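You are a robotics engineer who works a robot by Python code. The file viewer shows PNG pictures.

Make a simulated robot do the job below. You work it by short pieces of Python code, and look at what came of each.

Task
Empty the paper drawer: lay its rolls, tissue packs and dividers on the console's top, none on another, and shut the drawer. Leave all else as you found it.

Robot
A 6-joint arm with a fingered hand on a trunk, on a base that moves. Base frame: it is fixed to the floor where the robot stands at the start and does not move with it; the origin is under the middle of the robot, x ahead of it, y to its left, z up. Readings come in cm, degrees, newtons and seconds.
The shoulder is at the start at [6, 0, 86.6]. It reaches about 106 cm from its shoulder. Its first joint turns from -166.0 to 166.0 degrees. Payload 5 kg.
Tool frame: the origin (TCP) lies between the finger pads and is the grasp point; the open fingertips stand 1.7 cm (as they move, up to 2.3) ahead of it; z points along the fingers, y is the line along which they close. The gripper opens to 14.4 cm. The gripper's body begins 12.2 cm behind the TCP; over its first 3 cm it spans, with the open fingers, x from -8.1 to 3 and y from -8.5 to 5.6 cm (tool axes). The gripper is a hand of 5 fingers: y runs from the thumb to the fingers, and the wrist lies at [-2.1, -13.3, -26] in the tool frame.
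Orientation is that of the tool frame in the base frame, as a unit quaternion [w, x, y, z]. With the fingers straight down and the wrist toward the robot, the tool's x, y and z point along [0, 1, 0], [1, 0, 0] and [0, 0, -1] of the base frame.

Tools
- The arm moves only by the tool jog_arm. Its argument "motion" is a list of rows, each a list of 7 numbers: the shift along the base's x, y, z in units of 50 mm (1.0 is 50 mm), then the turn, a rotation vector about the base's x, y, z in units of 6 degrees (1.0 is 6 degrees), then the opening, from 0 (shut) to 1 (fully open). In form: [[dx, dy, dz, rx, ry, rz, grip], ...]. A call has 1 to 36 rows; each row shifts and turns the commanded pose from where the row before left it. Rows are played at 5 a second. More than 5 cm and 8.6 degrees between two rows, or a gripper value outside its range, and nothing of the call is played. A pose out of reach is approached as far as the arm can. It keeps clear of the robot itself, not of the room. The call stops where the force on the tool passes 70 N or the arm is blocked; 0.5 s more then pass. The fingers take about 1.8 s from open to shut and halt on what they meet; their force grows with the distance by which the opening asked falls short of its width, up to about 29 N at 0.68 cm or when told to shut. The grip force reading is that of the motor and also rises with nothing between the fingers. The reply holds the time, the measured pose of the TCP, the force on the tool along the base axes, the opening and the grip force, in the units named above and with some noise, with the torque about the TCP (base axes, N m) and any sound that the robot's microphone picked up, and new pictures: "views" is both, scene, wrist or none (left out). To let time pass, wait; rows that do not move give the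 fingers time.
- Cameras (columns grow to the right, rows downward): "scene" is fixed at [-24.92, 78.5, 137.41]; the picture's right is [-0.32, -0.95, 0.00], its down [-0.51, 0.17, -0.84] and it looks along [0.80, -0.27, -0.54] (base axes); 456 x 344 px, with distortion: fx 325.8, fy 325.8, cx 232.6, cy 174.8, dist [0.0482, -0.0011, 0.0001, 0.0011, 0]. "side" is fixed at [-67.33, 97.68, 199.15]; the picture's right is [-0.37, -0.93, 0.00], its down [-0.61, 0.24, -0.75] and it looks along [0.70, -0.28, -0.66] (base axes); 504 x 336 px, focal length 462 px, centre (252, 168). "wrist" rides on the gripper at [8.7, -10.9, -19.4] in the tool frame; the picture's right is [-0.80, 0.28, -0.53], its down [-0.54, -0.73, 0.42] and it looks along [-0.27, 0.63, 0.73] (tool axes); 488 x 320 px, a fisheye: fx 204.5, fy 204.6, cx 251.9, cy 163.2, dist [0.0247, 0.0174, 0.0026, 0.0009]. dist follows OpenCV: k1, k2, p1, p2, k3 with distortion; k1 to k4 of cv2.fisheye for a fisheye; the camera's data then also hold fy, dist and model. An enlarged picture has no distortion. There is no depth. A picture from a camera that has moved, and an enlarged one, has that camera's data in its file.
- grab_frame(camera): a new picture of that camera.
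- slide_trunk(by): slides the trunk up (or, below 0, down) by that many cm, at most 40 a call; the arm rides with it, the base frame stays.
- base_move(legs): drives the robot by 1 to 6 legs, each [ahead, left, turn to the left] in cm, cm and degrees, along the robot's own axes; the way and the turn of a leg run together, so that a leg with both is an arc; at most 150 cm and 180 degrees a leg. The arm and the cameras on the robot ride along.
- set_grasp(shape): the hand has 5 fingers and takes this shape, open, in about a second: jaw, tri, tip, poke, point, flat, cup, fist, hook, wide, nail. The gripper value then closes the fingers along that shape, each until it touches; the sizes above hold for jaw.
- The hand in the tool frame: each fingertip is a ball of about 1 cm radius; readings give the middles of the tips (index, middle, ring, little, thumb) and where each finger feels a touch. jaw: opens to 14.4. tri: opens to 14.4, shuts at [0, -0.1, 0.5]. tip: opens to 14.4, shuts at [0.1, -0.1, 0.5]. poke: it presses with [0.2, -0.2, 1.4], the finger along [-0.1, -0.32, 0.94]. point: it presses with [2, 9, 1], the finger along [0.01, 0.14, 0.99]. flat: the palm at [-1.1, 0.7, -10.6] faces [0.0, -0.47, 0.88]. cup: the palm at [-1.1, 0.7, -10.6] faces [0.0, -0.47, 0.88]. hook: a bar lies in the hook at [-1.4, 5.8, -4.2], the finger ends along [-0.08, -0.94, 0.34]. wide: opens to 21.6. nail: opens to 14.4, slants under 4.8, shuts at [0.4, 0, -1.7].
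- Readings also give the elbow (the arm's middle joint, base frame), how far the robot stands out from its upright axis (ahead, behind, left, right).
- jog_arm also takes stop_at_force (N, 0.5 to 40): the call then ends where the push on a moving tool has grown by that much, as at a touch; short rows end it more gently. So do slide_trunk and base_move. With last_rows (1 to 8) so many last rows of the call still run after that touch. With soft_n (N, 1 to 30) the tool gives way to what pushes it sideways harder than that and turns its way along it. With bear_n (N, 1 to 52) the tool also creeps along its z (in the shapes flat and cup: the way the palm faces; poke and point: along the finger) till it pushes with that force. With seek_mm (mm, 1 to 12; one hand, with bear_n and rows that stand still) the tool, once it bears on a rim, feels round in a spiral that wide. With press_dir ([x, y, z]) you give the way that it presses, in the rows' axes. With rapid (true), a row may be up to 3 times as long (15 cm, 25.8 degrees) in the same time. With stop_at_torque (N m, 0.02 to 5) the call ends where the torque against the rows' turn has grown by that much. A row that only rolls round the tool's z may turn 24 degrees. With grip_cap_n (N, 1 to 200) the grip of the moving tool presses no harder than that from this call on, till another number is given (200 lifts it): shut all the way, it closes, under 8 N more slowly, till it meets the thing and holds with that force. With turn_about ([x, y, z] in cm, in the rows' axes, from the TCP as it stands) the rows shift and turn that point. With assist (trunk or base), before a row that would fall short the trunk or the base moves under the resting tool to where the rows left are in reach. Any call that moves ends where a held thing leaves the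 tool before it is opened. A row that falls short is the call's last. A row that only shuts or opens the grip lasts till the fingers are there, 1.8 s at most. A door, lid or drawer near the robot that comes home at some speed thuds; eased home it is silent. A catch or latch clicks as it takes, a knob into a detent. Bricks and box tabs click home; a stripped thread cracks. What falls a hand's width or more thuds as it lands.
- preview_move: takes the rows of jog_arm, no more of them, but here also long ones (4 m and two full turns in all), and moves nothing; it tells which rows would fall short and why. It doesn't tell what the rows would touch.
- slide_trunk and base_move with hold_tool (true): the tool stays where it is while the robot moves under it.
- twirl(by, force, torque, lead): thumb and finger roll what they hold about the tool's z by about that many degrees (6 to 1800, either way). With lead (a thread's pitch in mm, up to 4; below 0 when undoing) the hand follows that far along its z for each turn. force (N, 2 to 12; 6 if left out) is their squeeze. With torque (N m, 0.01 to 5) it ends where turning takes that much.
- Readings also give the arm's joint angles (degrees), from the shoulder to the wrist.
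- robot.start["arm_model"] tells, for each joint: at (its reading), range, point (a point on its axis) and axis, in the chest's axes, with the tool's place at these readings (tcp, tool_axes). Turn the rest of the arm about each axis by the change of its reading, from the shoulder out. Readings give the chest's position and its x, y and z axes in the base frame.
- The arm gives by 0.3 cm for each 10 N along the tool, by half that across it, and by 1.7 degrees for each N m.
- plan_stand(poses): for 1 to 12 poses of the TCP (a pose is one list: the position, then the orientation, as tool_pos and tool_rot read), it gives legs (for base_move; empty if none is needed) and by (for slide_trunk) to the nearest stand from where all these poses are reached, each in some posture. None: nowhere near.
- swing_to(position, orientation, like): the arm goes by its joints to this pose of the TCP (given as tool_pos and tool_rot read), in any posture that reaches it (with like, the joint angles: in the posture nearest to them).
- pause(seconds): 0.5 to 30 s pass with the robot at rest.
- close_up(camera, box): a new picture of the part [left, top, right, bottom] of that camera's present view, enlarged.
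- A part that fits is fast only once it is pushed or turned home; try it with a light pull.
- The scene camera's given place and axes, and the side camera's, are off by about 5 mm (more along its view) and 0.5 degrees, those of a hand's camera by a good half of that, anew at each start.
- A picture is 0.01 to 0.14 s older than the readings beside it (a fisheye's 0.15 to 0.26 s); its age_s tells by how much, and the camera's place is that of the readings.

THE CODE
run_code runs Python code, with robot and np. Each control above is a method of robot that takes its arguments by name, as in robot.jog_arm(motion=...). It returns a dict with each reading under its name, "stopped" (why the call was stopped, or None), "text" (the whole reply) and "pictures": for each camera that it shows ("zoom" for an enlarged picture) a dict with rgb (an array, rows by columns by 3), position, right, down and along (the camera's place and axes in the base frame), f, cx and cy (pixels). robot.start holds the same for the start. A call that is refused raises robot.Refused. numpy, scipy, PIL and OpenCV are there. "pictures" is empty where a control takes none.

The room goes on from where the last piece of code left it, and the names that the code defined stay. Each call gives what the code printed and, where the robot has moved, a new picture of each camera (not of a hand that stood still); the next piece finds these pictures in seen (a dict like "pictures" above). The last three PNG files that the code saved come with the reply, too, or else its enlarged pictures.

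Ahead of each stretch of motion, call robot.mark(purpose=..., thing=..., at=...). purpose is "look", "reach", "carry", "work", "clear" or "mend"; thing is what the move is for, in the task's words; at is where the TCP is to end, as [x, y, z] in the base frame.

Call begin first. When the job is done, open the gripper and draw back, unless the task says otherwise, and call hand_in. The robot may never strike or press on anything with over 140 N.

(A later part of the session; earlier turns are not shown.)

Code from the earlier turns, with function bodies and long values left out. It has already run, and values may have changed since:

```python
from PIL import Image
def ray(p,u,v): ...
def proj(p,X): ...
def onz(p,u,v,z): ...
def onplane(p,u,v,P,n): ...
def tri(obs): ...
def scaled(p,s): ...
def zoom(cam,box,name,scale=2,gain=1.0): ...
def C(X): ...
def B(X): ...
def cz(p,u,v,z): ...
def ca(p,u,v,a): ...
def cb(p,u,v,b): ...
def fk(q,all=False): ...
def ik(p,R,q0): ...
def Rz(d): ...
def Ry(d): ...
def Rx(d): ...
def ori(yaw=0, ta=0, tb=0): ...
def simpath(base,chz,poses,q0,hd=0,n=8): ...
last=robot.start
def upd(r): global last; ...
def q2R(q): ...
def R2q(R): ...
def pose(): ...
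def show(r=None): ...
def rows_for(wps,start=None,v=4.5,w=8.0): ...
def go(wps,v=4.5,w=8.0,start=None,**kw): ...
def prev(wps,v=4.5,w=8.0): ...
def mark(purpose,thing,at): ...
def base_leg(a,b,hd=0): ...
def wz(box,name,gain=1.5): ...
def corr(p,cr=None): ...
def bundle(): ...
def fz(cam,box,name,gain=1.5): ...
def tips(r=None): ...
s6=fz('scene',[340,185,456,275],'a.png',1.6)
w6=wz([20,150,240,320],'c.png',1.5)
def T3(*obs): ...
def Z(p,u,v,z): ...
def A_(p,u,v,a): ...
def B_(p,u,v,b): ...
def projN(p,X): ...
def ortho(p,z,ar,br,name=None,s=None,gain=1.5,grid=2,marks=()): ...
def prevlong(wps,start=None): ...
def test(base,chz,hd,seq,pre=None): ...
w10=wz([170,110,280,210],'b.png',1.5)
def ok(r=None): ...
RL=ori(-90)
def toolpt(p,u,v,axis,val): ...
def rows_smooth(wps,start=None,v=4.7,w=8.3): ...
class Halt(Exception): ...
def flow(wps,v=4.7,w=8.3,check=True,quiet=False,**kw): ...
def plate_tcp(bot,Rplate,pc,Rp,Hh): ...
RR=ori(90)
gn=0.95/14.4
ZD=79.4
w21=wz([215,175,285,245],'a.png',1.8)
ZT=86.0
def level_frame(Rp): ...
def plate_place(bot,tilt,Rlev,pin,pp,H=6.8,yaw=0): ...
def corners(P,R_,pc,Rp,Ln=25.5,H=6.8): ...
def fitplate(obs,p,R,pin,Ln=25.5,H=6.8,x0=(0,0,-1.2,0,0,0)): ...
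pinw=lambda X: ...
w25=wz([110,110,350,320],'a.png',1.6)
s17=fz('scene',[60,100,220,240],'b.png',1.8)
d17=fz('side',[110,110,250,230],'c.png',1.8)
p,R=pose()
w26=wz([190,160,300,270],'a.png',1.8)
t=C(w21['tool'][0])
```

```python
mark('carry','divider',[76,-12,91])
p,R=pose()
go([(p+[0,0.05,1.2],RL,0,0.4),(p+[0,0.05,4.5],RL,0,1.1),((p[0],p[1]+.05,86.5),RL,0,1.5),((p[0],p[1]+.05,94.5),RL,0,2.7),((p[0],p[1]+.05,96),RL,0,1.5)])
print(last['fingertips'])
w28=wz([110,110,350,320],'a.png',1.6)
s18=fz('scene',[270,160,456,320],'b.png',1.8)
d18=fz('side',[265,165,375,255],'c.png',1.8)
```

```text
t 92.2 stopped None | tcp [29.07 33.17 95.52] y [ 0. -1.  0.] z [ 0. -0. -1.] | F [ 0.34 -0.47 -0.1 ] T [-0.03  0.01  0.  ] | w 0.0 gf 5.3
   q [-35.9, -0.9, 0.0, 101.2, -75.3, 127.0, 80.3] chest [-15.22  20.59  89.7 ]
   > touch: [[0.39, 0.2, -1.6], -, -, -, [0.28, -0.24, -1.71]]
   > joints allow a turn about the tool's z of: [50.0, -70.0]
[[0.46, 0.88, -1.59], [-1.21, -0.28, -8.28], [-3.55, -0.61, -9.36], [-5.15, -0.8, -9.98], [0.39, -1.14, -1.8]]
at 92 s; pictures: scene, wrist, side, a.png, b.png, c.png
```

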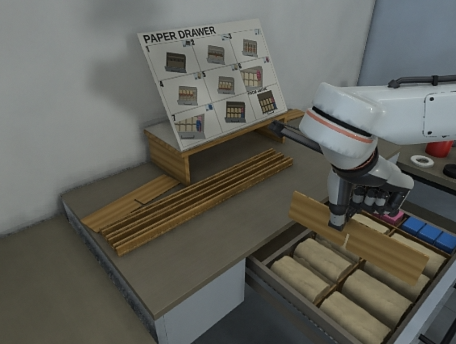

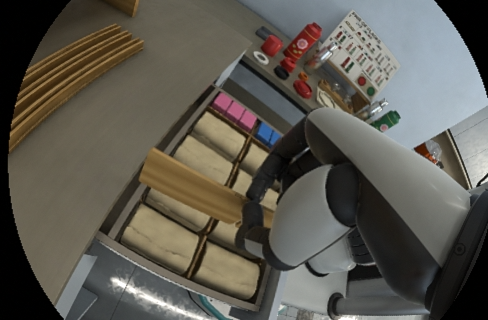

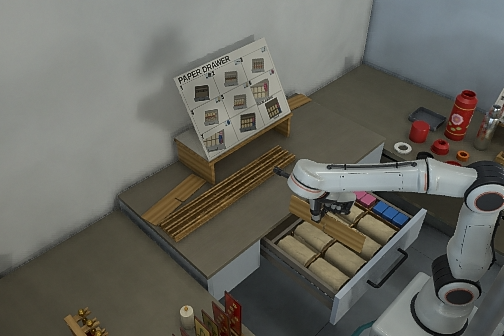

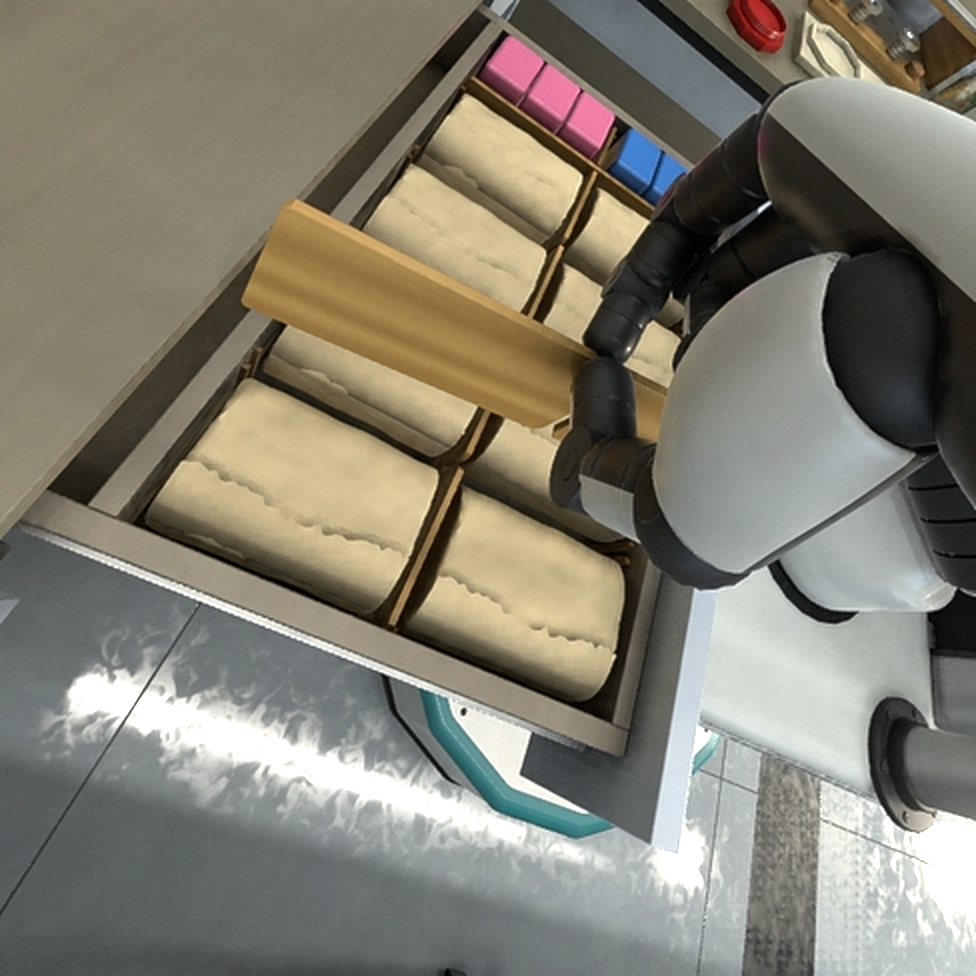

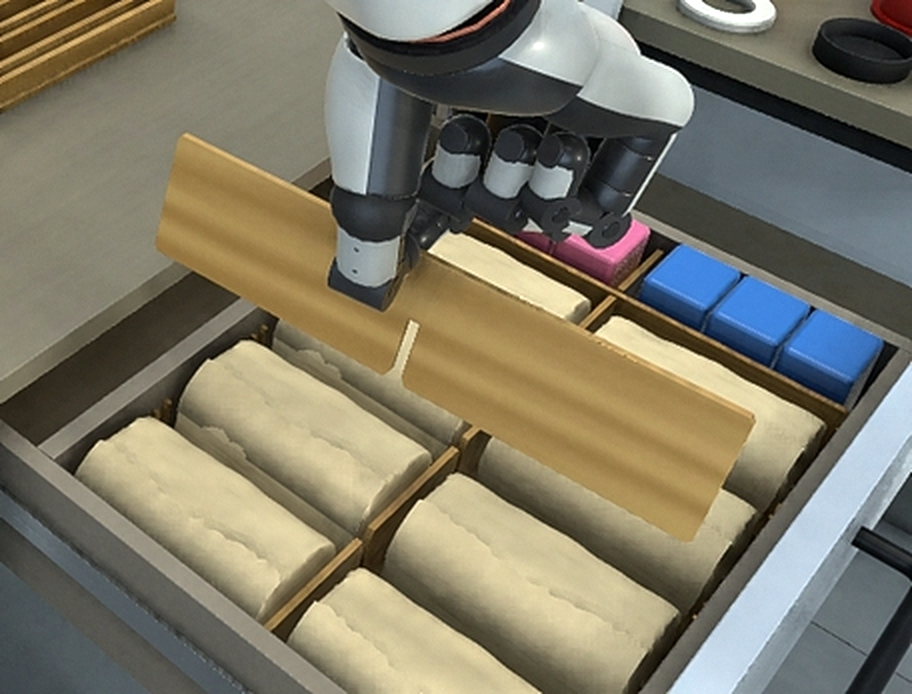

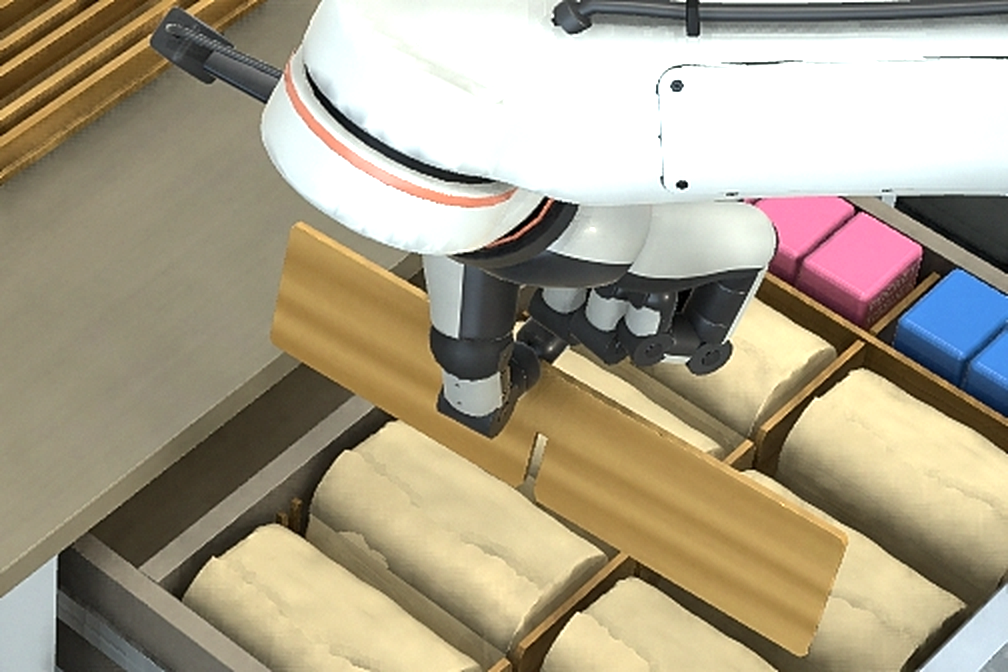

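```python
p,R=pose(); pin=np.array([0.33,-0.02,-1.65]); LN=25.9; HH=7.0
pc,Rp,pp=fitplate([(w28,292,201,1,0),(s18,184,132,1,0),(d18,297,221,1,0),(w28,241,303,1,1),(s18,154,249,1,1),(d18,270,343,1,1),(s18,756,415,-1,0),(d18,848,537,-1,0),(s18,693,542,-1,1),(d18,806,658,-1,1)],p,R,pin,LN,HH,x0=(-1.2,0,-1.8,0,0,0))
Rlev=level_frame(Rp)
PT,RT,Rpl=plate_place((78.2,-13.5,ZT+.12),38,Rlev,pin,pp,HH); print(PT,RT)
mark('carry','divider',PT)
flow([((44,6,97),ori(-40,10),0),((62,PT[1]-.3,94.5),RT,0),(PT+[-3,0,2.8],RT,0),(PT+[-.5,0,2.0],RT,0,2)])
print(last['fingertips'])
w29=wz([100,100,350,320],'a.png',1.6)
s19=fz('scene',[270,70,380,160],'b.png',1.8)
d19=fz('side',[270,65,370,145],'c.png',1.8)
```

```text
top centre [-1.29  0.17 -1.79] rot [ 6.51  2.36 -7.08] normal (tool) [0.13 0.99 0.11] (world) [ 0.13 -0.99 -0.11] pinch in plate [1.62 0.03 0.21] rms 0.2695366547530814
[ 75.16 -12.23  90.28] [[ 0.1   0.71  0.7 ]
 [ 0.99 -0.12 -0.01]
 [ 0.08  0.69 -0.72]]
t 98.1 stopped None | tcp [ 74.64 -12.31  92.22] y [ 0.71 -0.13  0.69] z [ 0.69 -0.02 -0.72] | F [ 0.08 -0.58  0.3 ] T [0.01 0.01 0.02] | w 0.0 gf 4.7
   q [30.4, 39.6, 0.0, 73.7, 107.9, 32.4, -127.3] chest [-15.1   20.4   89.59]
   > touch: [[0.4, 0.19, -1.64], -, -, -, [0.38, -0.24, -1.58]]
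   > joints allow a turn about the tool's z of: [20.0, -50.0]
[[0.46, 0.88, -1.59], [-1.21, -0.28, -8.28], [-3.55, -0.54, -9.4], [-5.29, -0.74, -10.08], [0.39, -1.14, -1.8]]
at 98 s; pictures: scene, wrist, side, a.png, b.png, c.png
```

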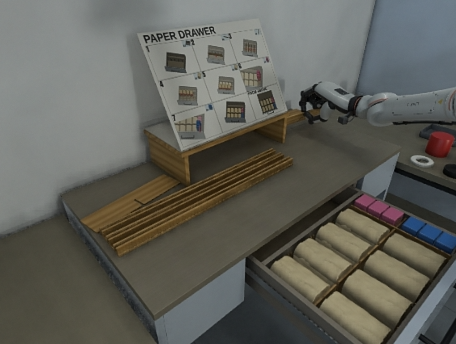

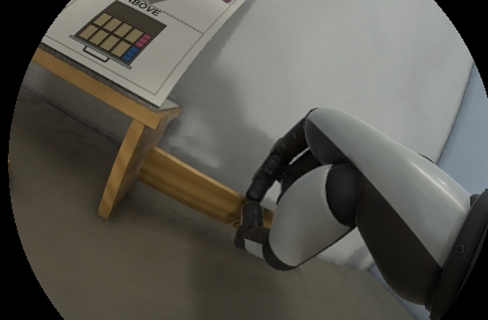

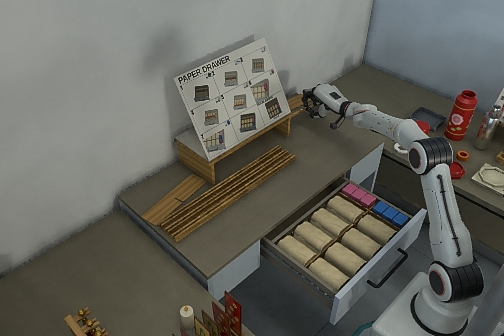

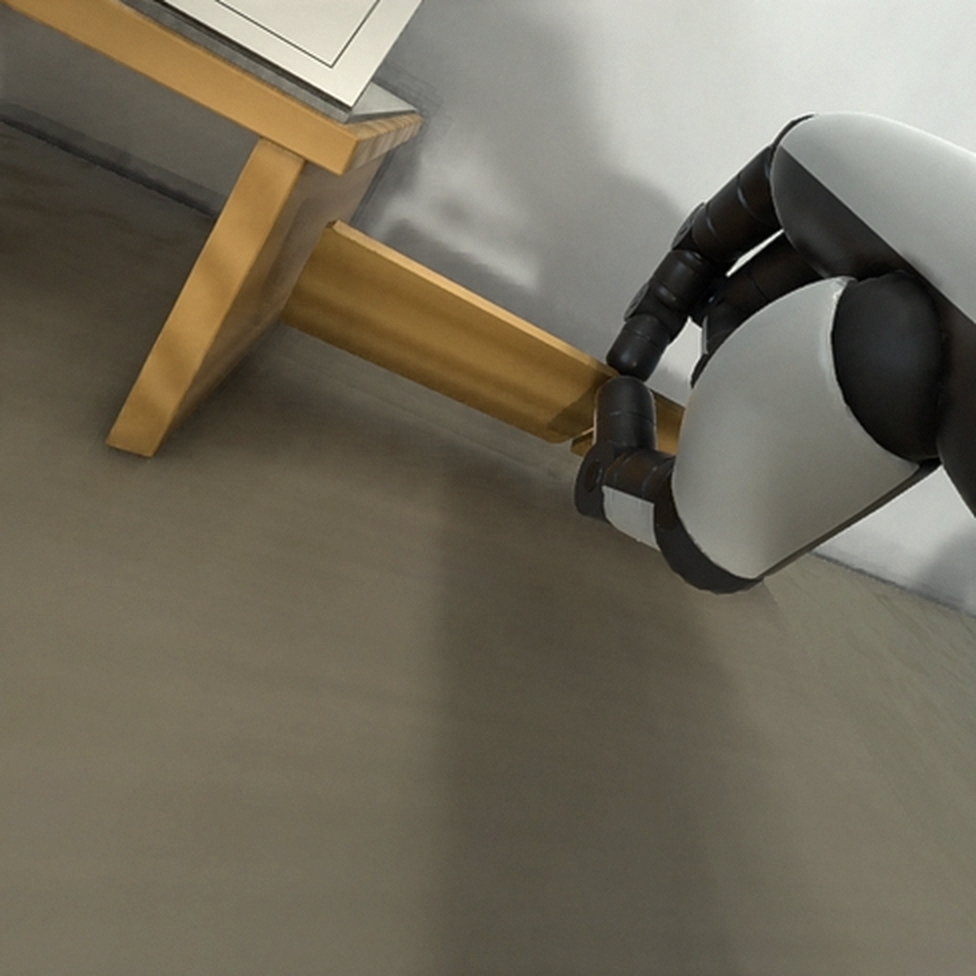

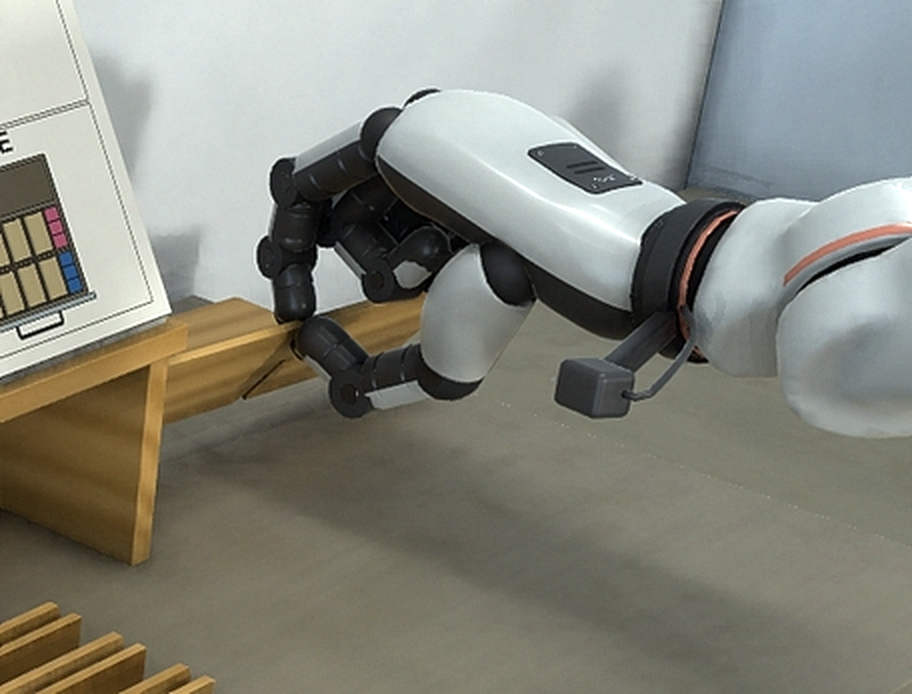

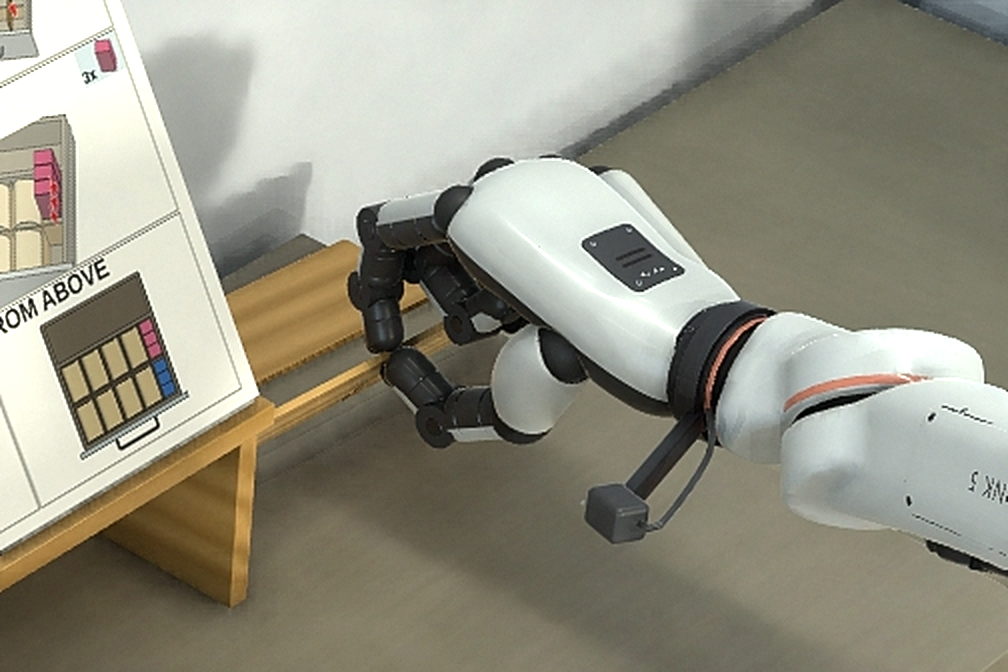

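```python
p,R=pose()
print([proj(corr(w29),B(X)).round() for X in corners(p,R,pc,Rp,LN,HH)])
go([(PT+[0,0,-0.15],RT,0,0.4)],stop_at_force=1.8)
p,R=pose(); g2=1.4/14.4
mark('clear','divider',p+[-8,0,3])
go([(p+[0,0,-0.2],R,g2),(p+[-0.4,0,-0.5],R,g2),(p+[-1.0,0,-0.6],R,g2),(p+[-2.0,0,-0.6],R,g2),(p+[-4,0,0.5],R,g2),(p+[-8,0,3],R,g2)])
w30=wz([100,100,340,320],'a.png',1.8)
d20=fz('side',[270,75,350,140],'b.png',1.8)
s20=fz('scene',[255,170,456,344],'c.png',1.6)
```

```text
[array([333., 224.]), array([287., 322.]), array([869., 496.]), array([760., 524.])]
t 100.4 stopped None | tcp [ 74.98 -12.19  90.17] y [ 0.7  -0.13  0.7 ] z [ 0.7  -0.02 -0.71] | F [0.03 0.32 0.  ] T [-0.01 -0.02 -0.02] | w 0.01 gf 5.6
   q [30.1, 41.3, 0.0, 74.3, 112.8, 34.0, -133.2] chest [-15.1   20.4   89.59]
   > touch: [[0.38, 0.19, -1.57], -, -, -, [0.38, -0.24, -1.72]]
   > joints allow a turn about the tool's z of: [20.0, -60.0]
t 102.5 stopped None | tcp [ 66.93 -12.17  93.02] y [ 0.7  -0.13  0.7 ] z [ 0.7  -0.02 -0.71] | F [ 0.28 -0.12 -0.4 ] T [ 0.01  0.01 -0.02] | w 1.45 gf 0.0
   q [34.0, 28.7, 0.0, 90.5, 111.5, 39.6, -137.1] chest [-15.13  20.41  89.59]
   > joints allow a turn about the tool's z of: [30.0, -80.0]
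at 102 s; pictures: scene, wrist, side, a.png, b.png, c.png
```

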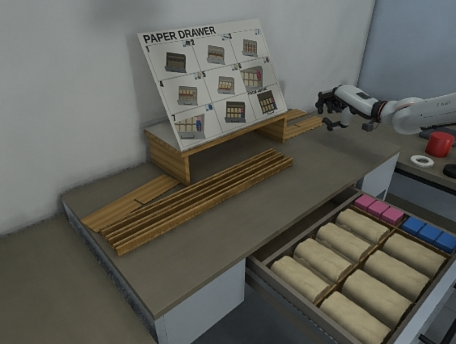

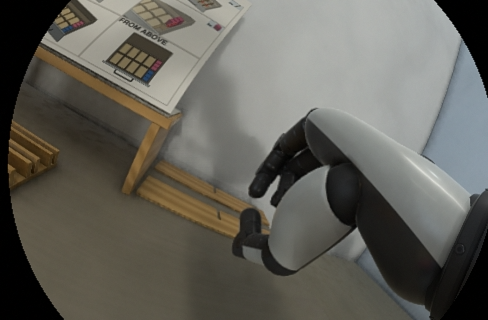

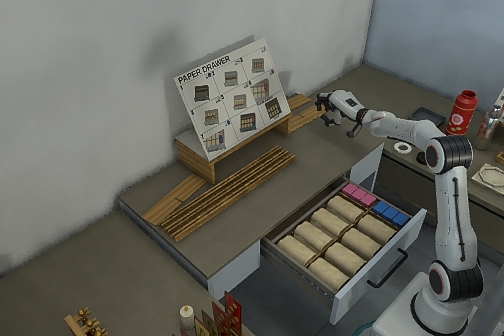

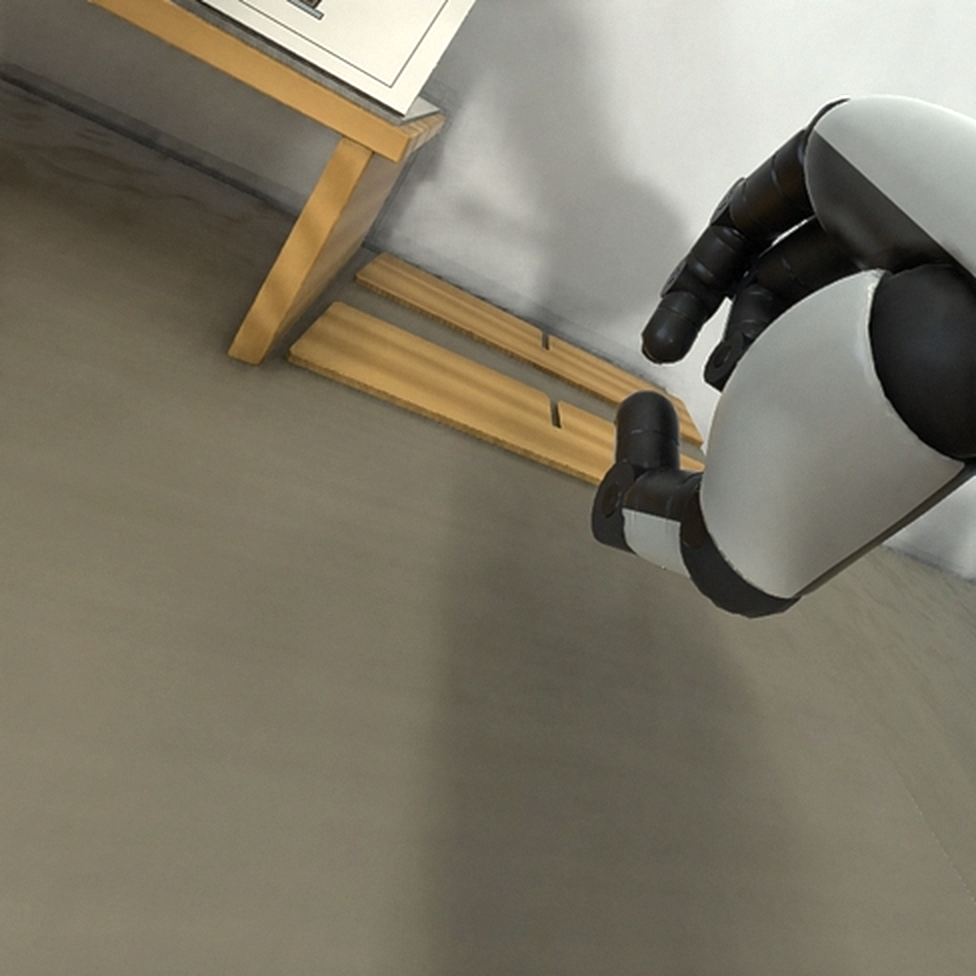

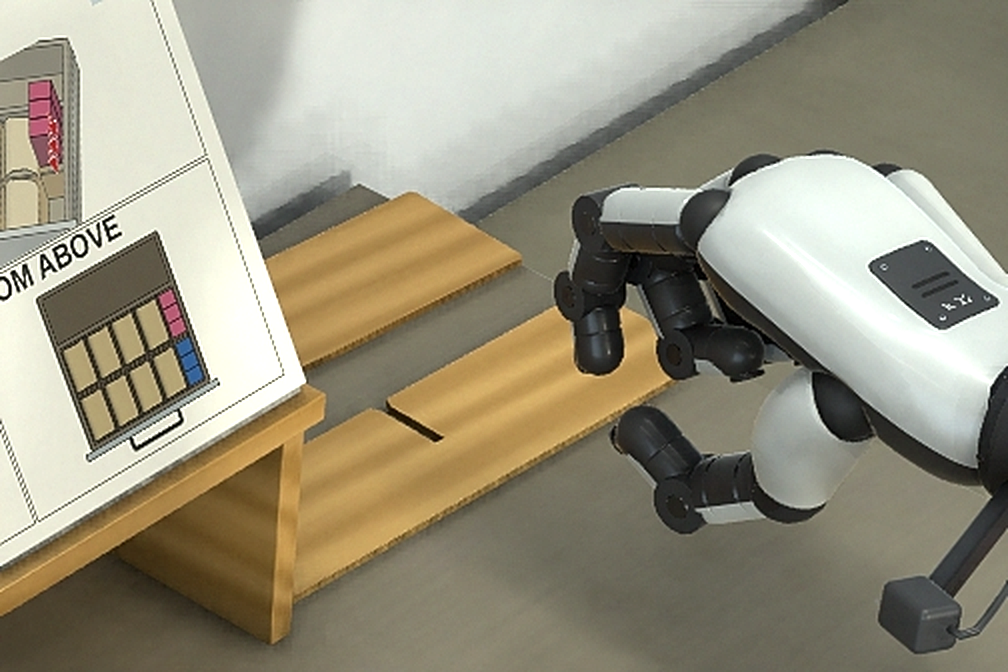

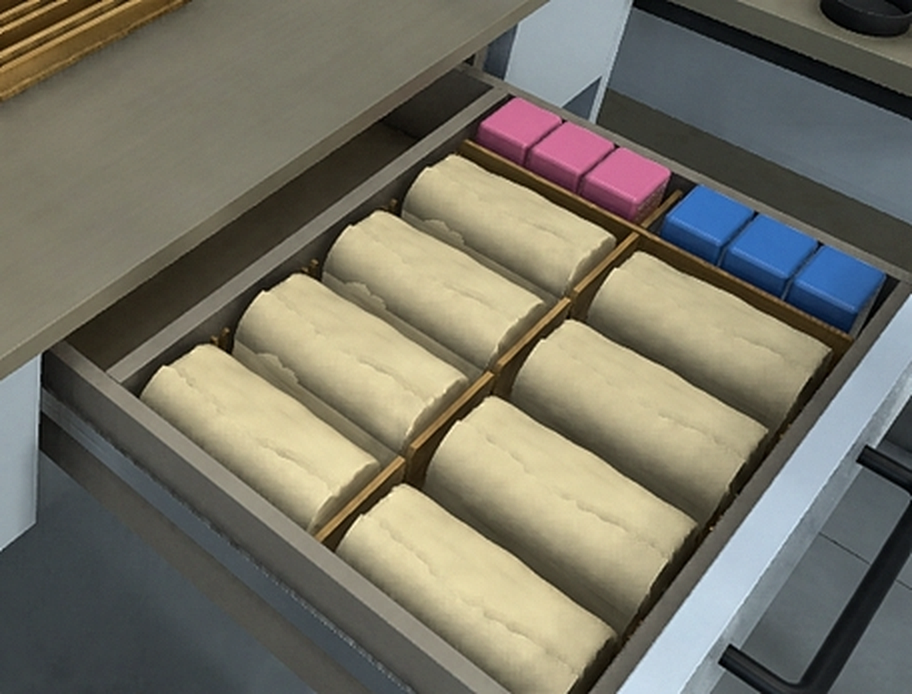

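```python
print('plate3',[Z(w30,*uv,ZT+.35) for uv in [(337,301),(289,352),(598,480)]],[Z(d20,*uv,ZT+.35) for uv in [(620,300),(676,378),(412,191),(521,260)]])
print('partition rear/left',T3((w28,88,505),(s20,105,372),(d18,141,567)))
print('partition front/left',T3((w28,135,523),(s20,125,385),(d18,166,584)))
print('partition front/right',T3((w10,247,153),(s6,194,66),(w28,505,33)),'rear/right',T3((w10,203,123),(s6,168,53)))
print('wall right inner edge', [T3((w10,735,483),(s6,u,v)) for u,v in [(530,225)]])
s21=fz('scene',[345,180,456,265],'a.png',1.6)
d21=fz('side',[335,175,415,235],'b.png',1.6)
im=[ortho(q,80.7,(12,44),(-3,9),s=26,grid=1) for q in (s21,d21,w10,w6)]
Image.fromarray(np.hstack(im)).save('c.png')
```

```text
plate3 [array([79.17, -0.61, 86.35]), array([72.4 , -0.31, 86.35]), array([ 71.52, -15.23,  86.35])] [array([ 76.61, -26.56,  86.35]), array([ 71.28, -23.61,  86.35]), array([ 88.5 , -26.86,  86.35]), array([ 81.58, -25.98,  86.35])]
partition rear/left (array([41.9 , 42.08, 80.81]), [0.06, 0.1, 0.08])
partition front/left (array([40.15, 42.18, 81.24]), [0.28, 0.18, 0.13])
partition front/right (array([40.77,  0.72, 80.76]), [0.19, 0.06, 0.25]) rear/right (array([42.02,  0.52, 80.66]), [0.01, 0.01])
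wall right inner edge [(array([27.97,  0.45, 80.8 ]), [0.14, 0.14])]
at 102 s; pictures: a.png, b.png, c.png
```

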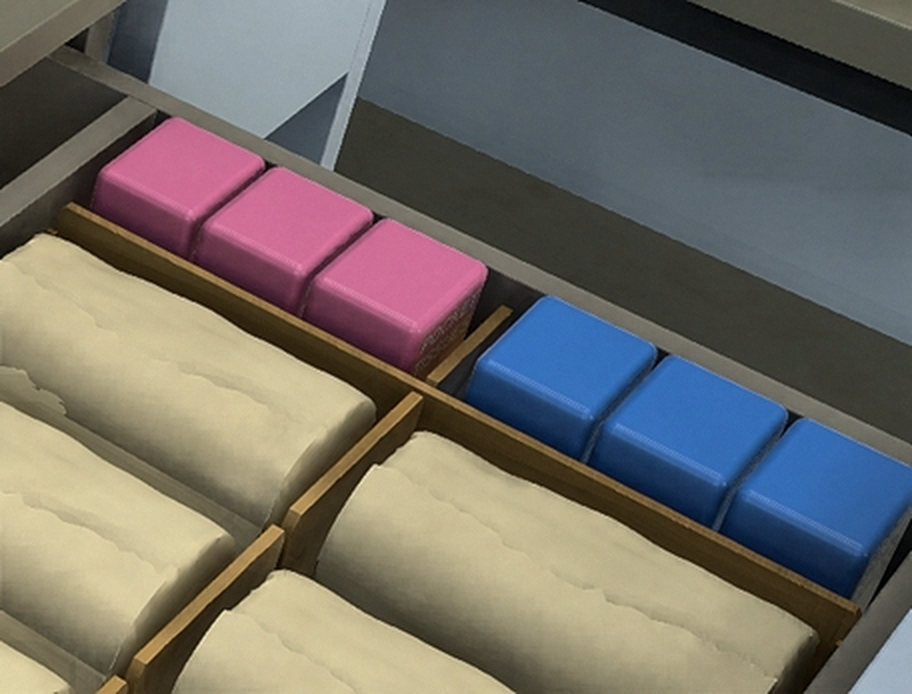

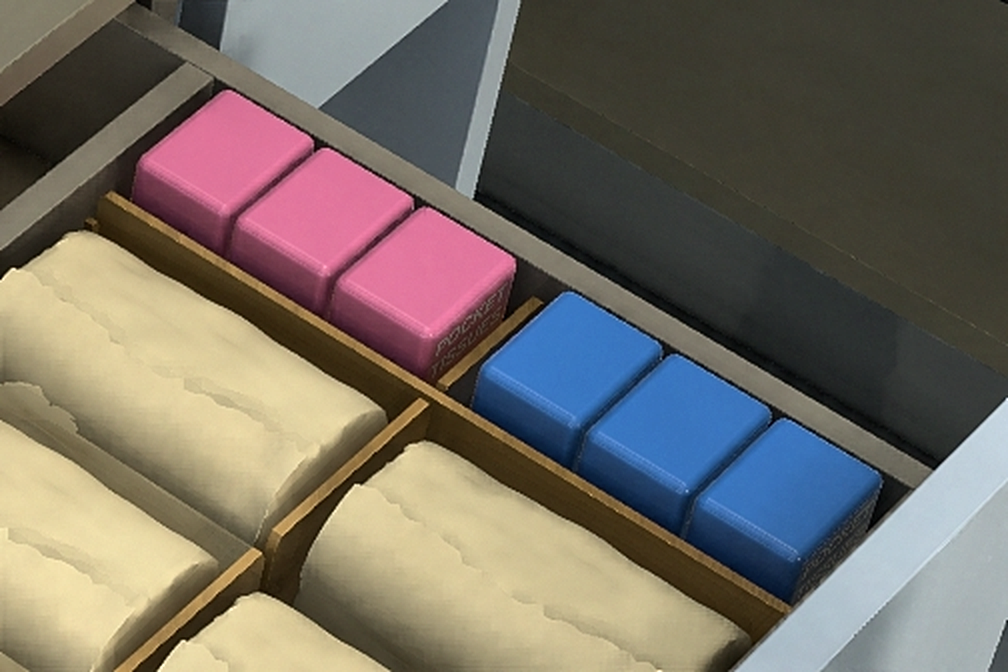

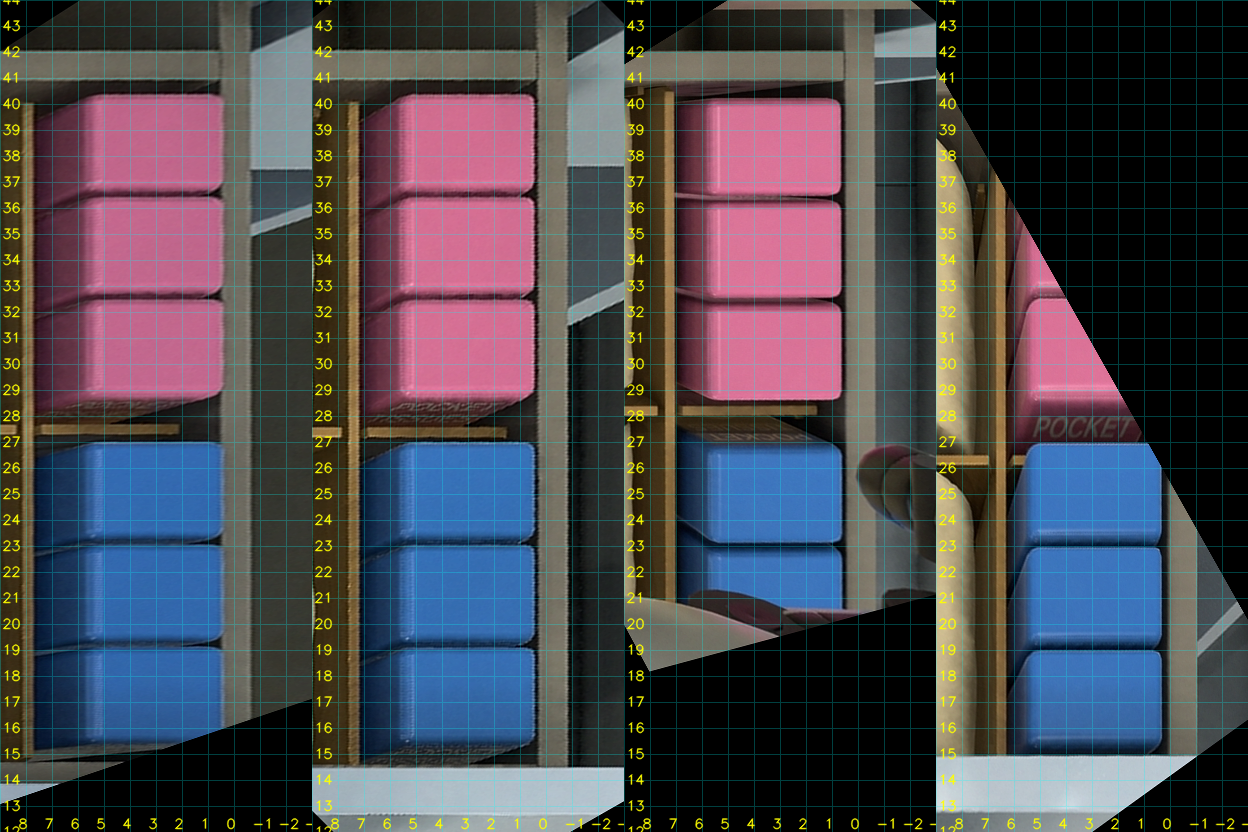

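```python
mark('reach','tissue pack',[30.6,2.2,80.8])
r=upd(robot.slide_trunk(by=8)); show()
r=upd(robot.set_grasp(shape='tip')); show()
gp=7.3/14.4
flow([((48,-5,95),ori(45,18),gp),((33,1.5,89),ori(86,1),gp),((30.65,2.2,85.5),RR,gp),((30.65,2.2,83),RR,gp,2)])
print(last['fingertips'])
w31=wz([170,130,320,290],'a.png',1.6)
s22=fz('scene',[325,150,435,250],'b.png',1.8)
ortho(w31,80.7,(22,38),(-5,11),'c.png',grid=1)
```

```text
t 104.0 stopped None | tcp [ 66.86 -12.23 101.  ] y [ 0.71 -0.13  0.7 ] z [ 0.7  -0.02 -0.71] | F [-0.72  0.09 -0.1 ] T [ 0.02  0.04 -0.01] | w 1.45 gf 0.0
   q [34.0, 28.6, 0.0, 90.6, 111.4, 39.6, -137.0] chest [-15.1   20.32  97.66]
t 104.9 stopped None | tcp [ 66.83 -12.03 100.96] y [ 0.7  -0.13  0.7 ] z [ 0.7  -0.02 -0.71] | F [ 0.3   0.96 -0.1 ] T [-0.01 -0.01  0.02] | w 13.45 gf 0.0
   q [34.0, 28.6, 0.0, 90.6, 111.4, 39.6, -137.0] chest [-15.1   20.32  97.67]
t 109.1 stopped None | tcp [30.76  2.08 83.07] y [-0.  1.  0.] z [ 0.  0. -1.] | F [ 0.8   0.09 -0.3 ] T [-0.    0.04  0.03] | w 7.28 gf 0.0
   q [36.9, 21.5, 0.0, 103.0, -0.6, 97.5, -168.1] chest [-15.14  20.34  97.67]
   > joints allow a turn about the tool's z of: [100.0, 0.0]
[[-0.02, 4.55, 0.63], [-1.13, -0.57, -6.62], [-3.43, -0.96, -7.77], [-5.11, -1.16, -8.89], [0.02, -4.79, 0.43]]
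at 109 s; pictures: scene, wrist, side, a.png, b.png, c.png
```

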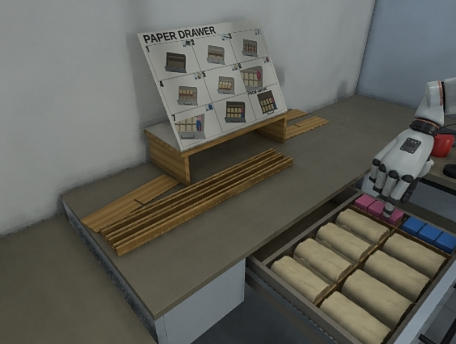

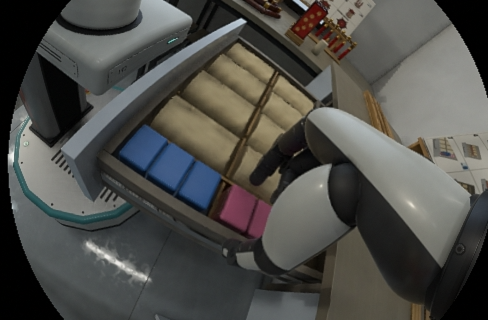

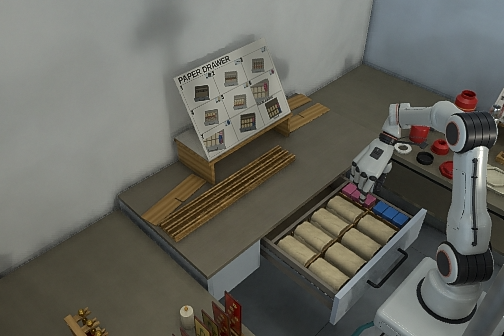

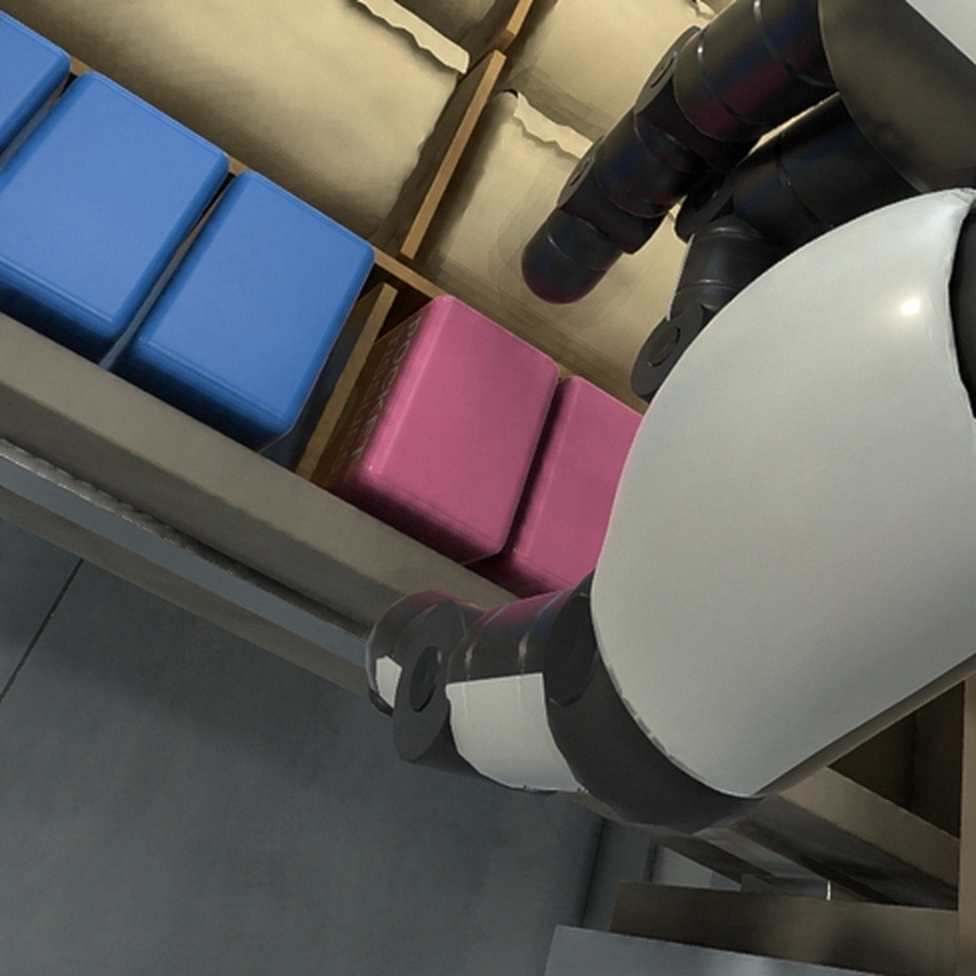

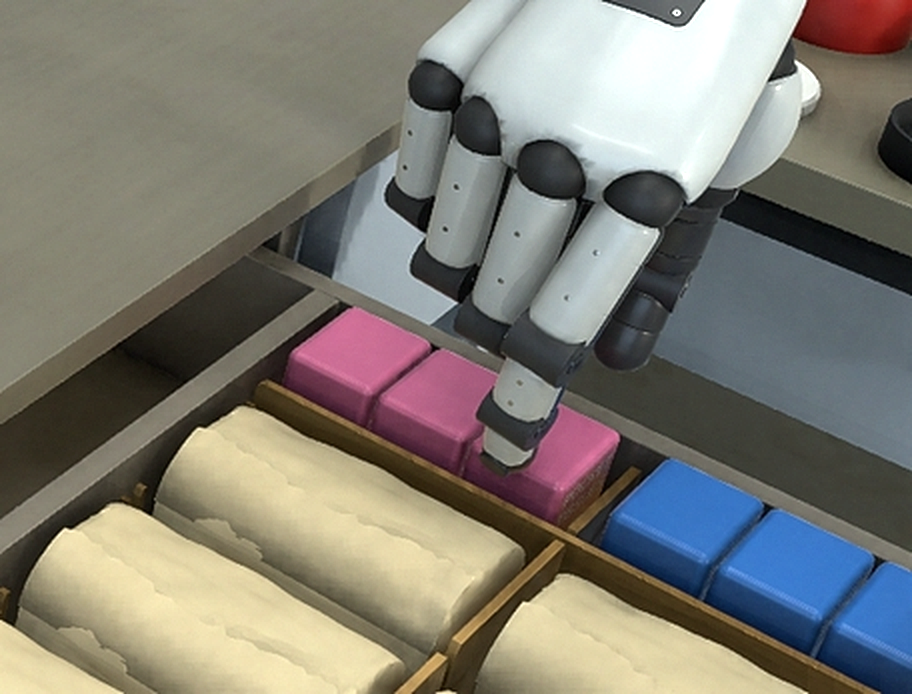

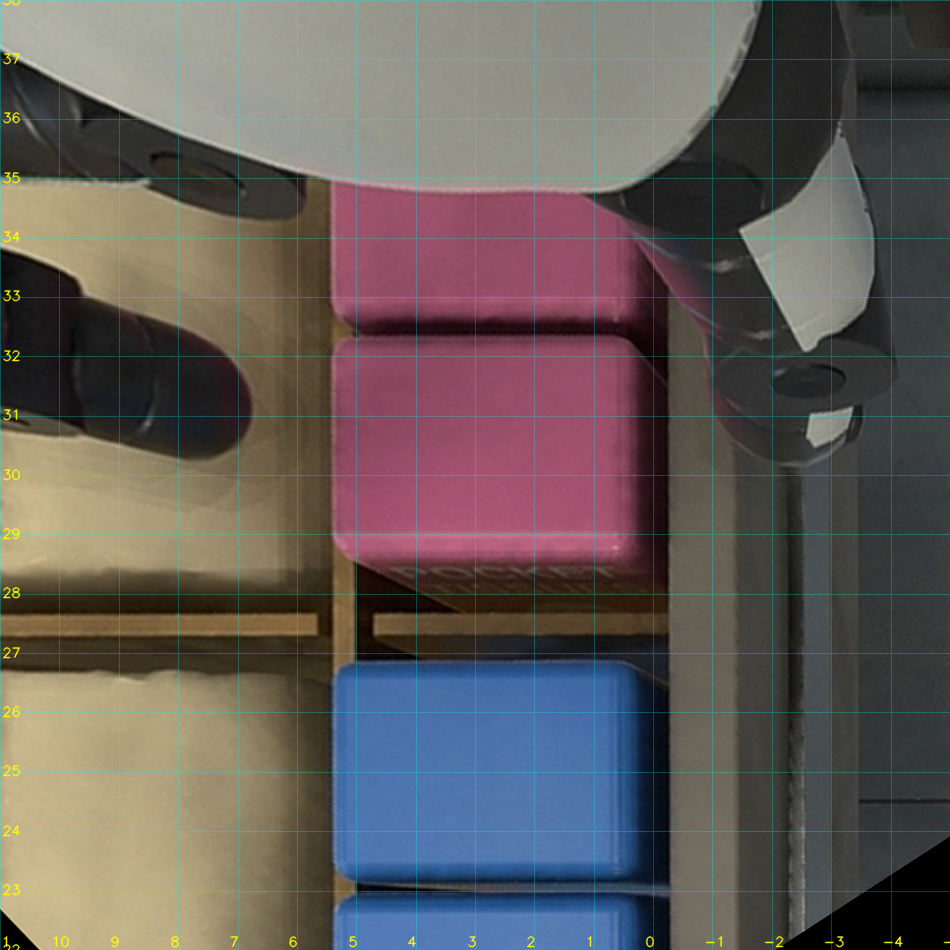

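```python
go([((30.55,2.1,81.6),RR,gp,0.7),((30.55,2.1,80.6),RR,gp,0.3)],stop_at_force=2.5)
print(last['fingertips'])
p,R=pose()
go([((30.55,p[1]-1.2,p[2]),RR,gp,0.25)],stop_at_force=4)
print(last['fingertips'])
w32=wz([190,150,300,280],'a.png',1.6)
s23=fz('scene',[350,180,420,240],'b.png',1.8)
```

```text
t 110.9 stopped None | tcp [30.47  2.23 80.6 ] y [0. 1. 0.] z [-0.  0. -1.] | F [ 0.32 -0.03  2.  ] T [ 0.1  -0.02  0.  ] | w 7.35 gf 0.1
   q [37.2, 23.0, 0.0, 104.5, 1.3, 94.0, -167.9] chest [-15.26  20.45  97.55]
   > touch: [[0.04, 4.06, 1.22], -, -, -, -]
   > joints allow a turn about the tool's z of: [100.0, 0.0]
[[0.04, 4.66, 0.6], [-1.13, -0.57, -6.62], [-3.43, -0.96, -7.77], [-5.11, -1.16, -8.89], [0.02, -4.79, 0.43]]
t 112.4 stopped stopped in row 5: the force on the tool changed by as much as was asked; the commanded pose now lies on the row's line, as far along as the tool got | tcp [30.48  1.81 80.98] y [0.   1.   0.01] z [-0.    0.01 -1.  ] | F [-0.53  1.31  5.7 ] T [ 0.23 -0.01  0.01] | w 7.14 gf 0.1
   q [37.6, 23.4, 0.0, 103.7, 0.6, 94.9, -168.5] chest [-15.27  20.46  97.55]
   > touch: [[-0.04, 4.38, 1.4], -, -, -, -]
   > joints allow a turn about the tool's z of: [100.0, 0.0]
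   > stopped in row 5: the force on the tool changed by as much as was asked; the commanded pose now lies on the row's line, as far along as the tool got
[[0.06, 4.55, 0.56], [-1.13, -0.57, -6.62], [-3.43, -0.96, -7.77], [-5.11, -1.16, -8.89], [0.02, -4.79, 0.43]]
at 112 s; pictures: scene, wrist, side, a.png, b.png
```

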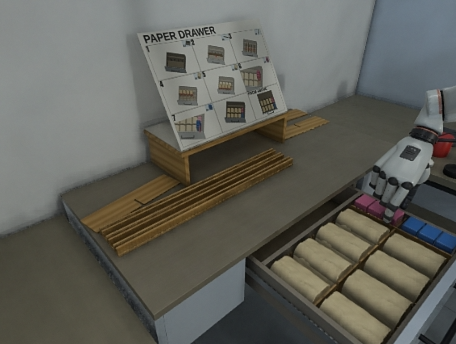

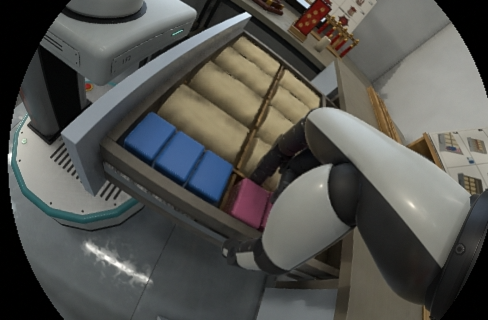

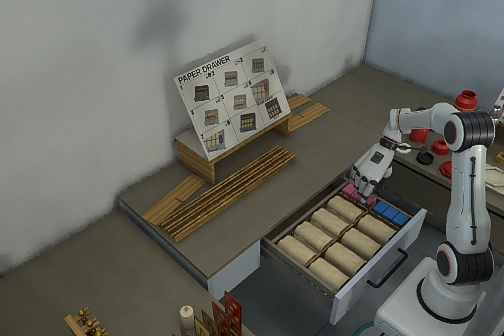

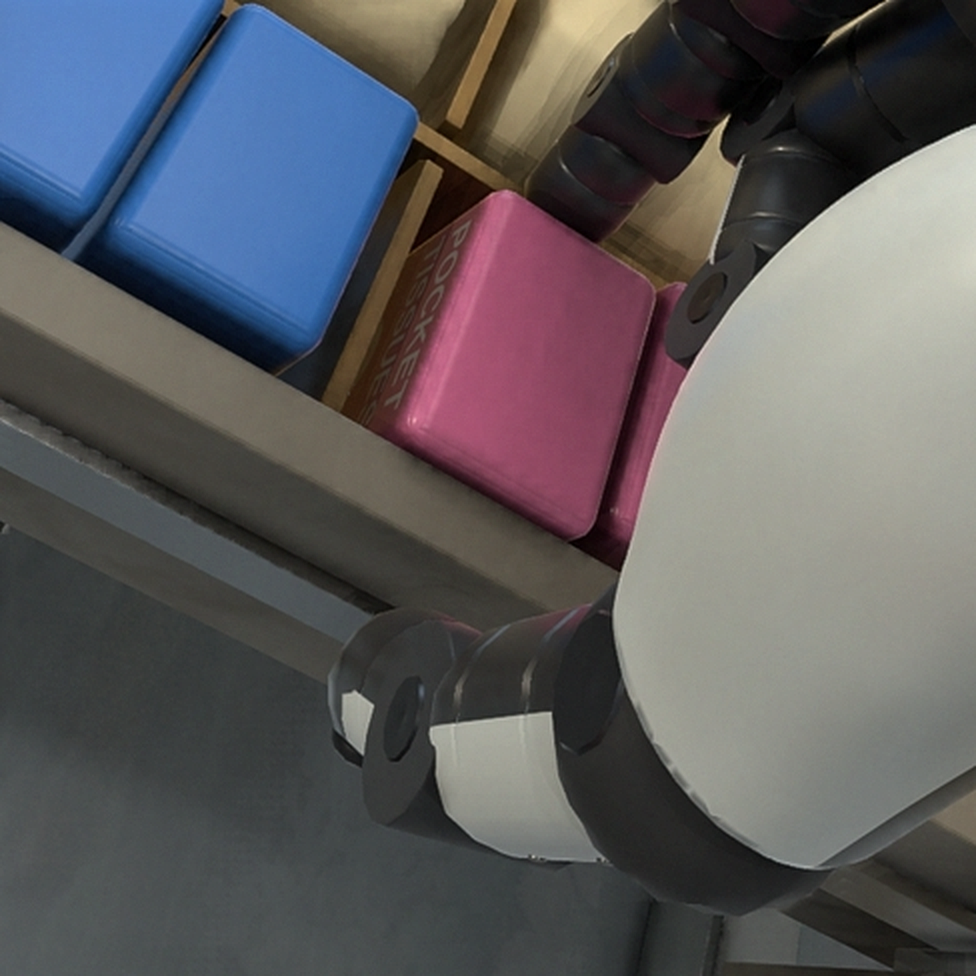

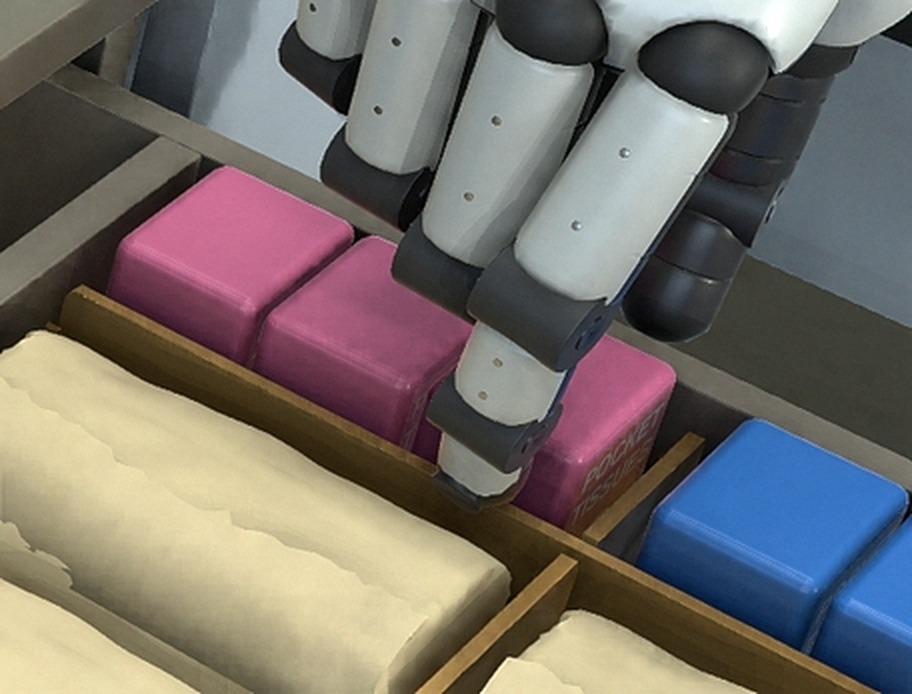

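```python
p,R=pose()
PD=[float(x) for x in B([0,-1,0])]
go([(p+[0,0,0.15],R,gp),(None,None,gp),(None,None,gp),(None,None,gp),(p+[0,0,1.85],R,gp,0.22)],bear_n=4,press_dir=PD)
print(last['fingertips'])
w33=wz([190,150,300,280],'a.png',1.6)
s24=fz('scene',[350,180,420,240],'b.png',1.8)
```

```text
t 115.3 stopped None | tcp [30.49  1.18 82.55] y [ 0.  1. -0.] z [-0. -0. -1.] | F [-0.16  2.68  0.6 ] T [ 0.04 -0.04  0.  ] | w 7.28 gf 0.0
   q [37.9, 22.3, 0.0, 102.5, -1.0, 97.3, -168.6] chest [-15.25  20.46  97.55]
   > touch: [[0.0, 3.87, 0.88], -, -, -, -]
   > joints allow a turn about the tool's z of: [100.0, 0.0]
[[0.0, 4.54, 0.42], [-1.13, -0.57, -6.62], [-3.43, -0.96, -7.77], [-5.11, -1.16, -8.89], [0.02, -4.79, 0.43]]
at 115 s; pictures: scene, wrist, side, a.png, b.png
```

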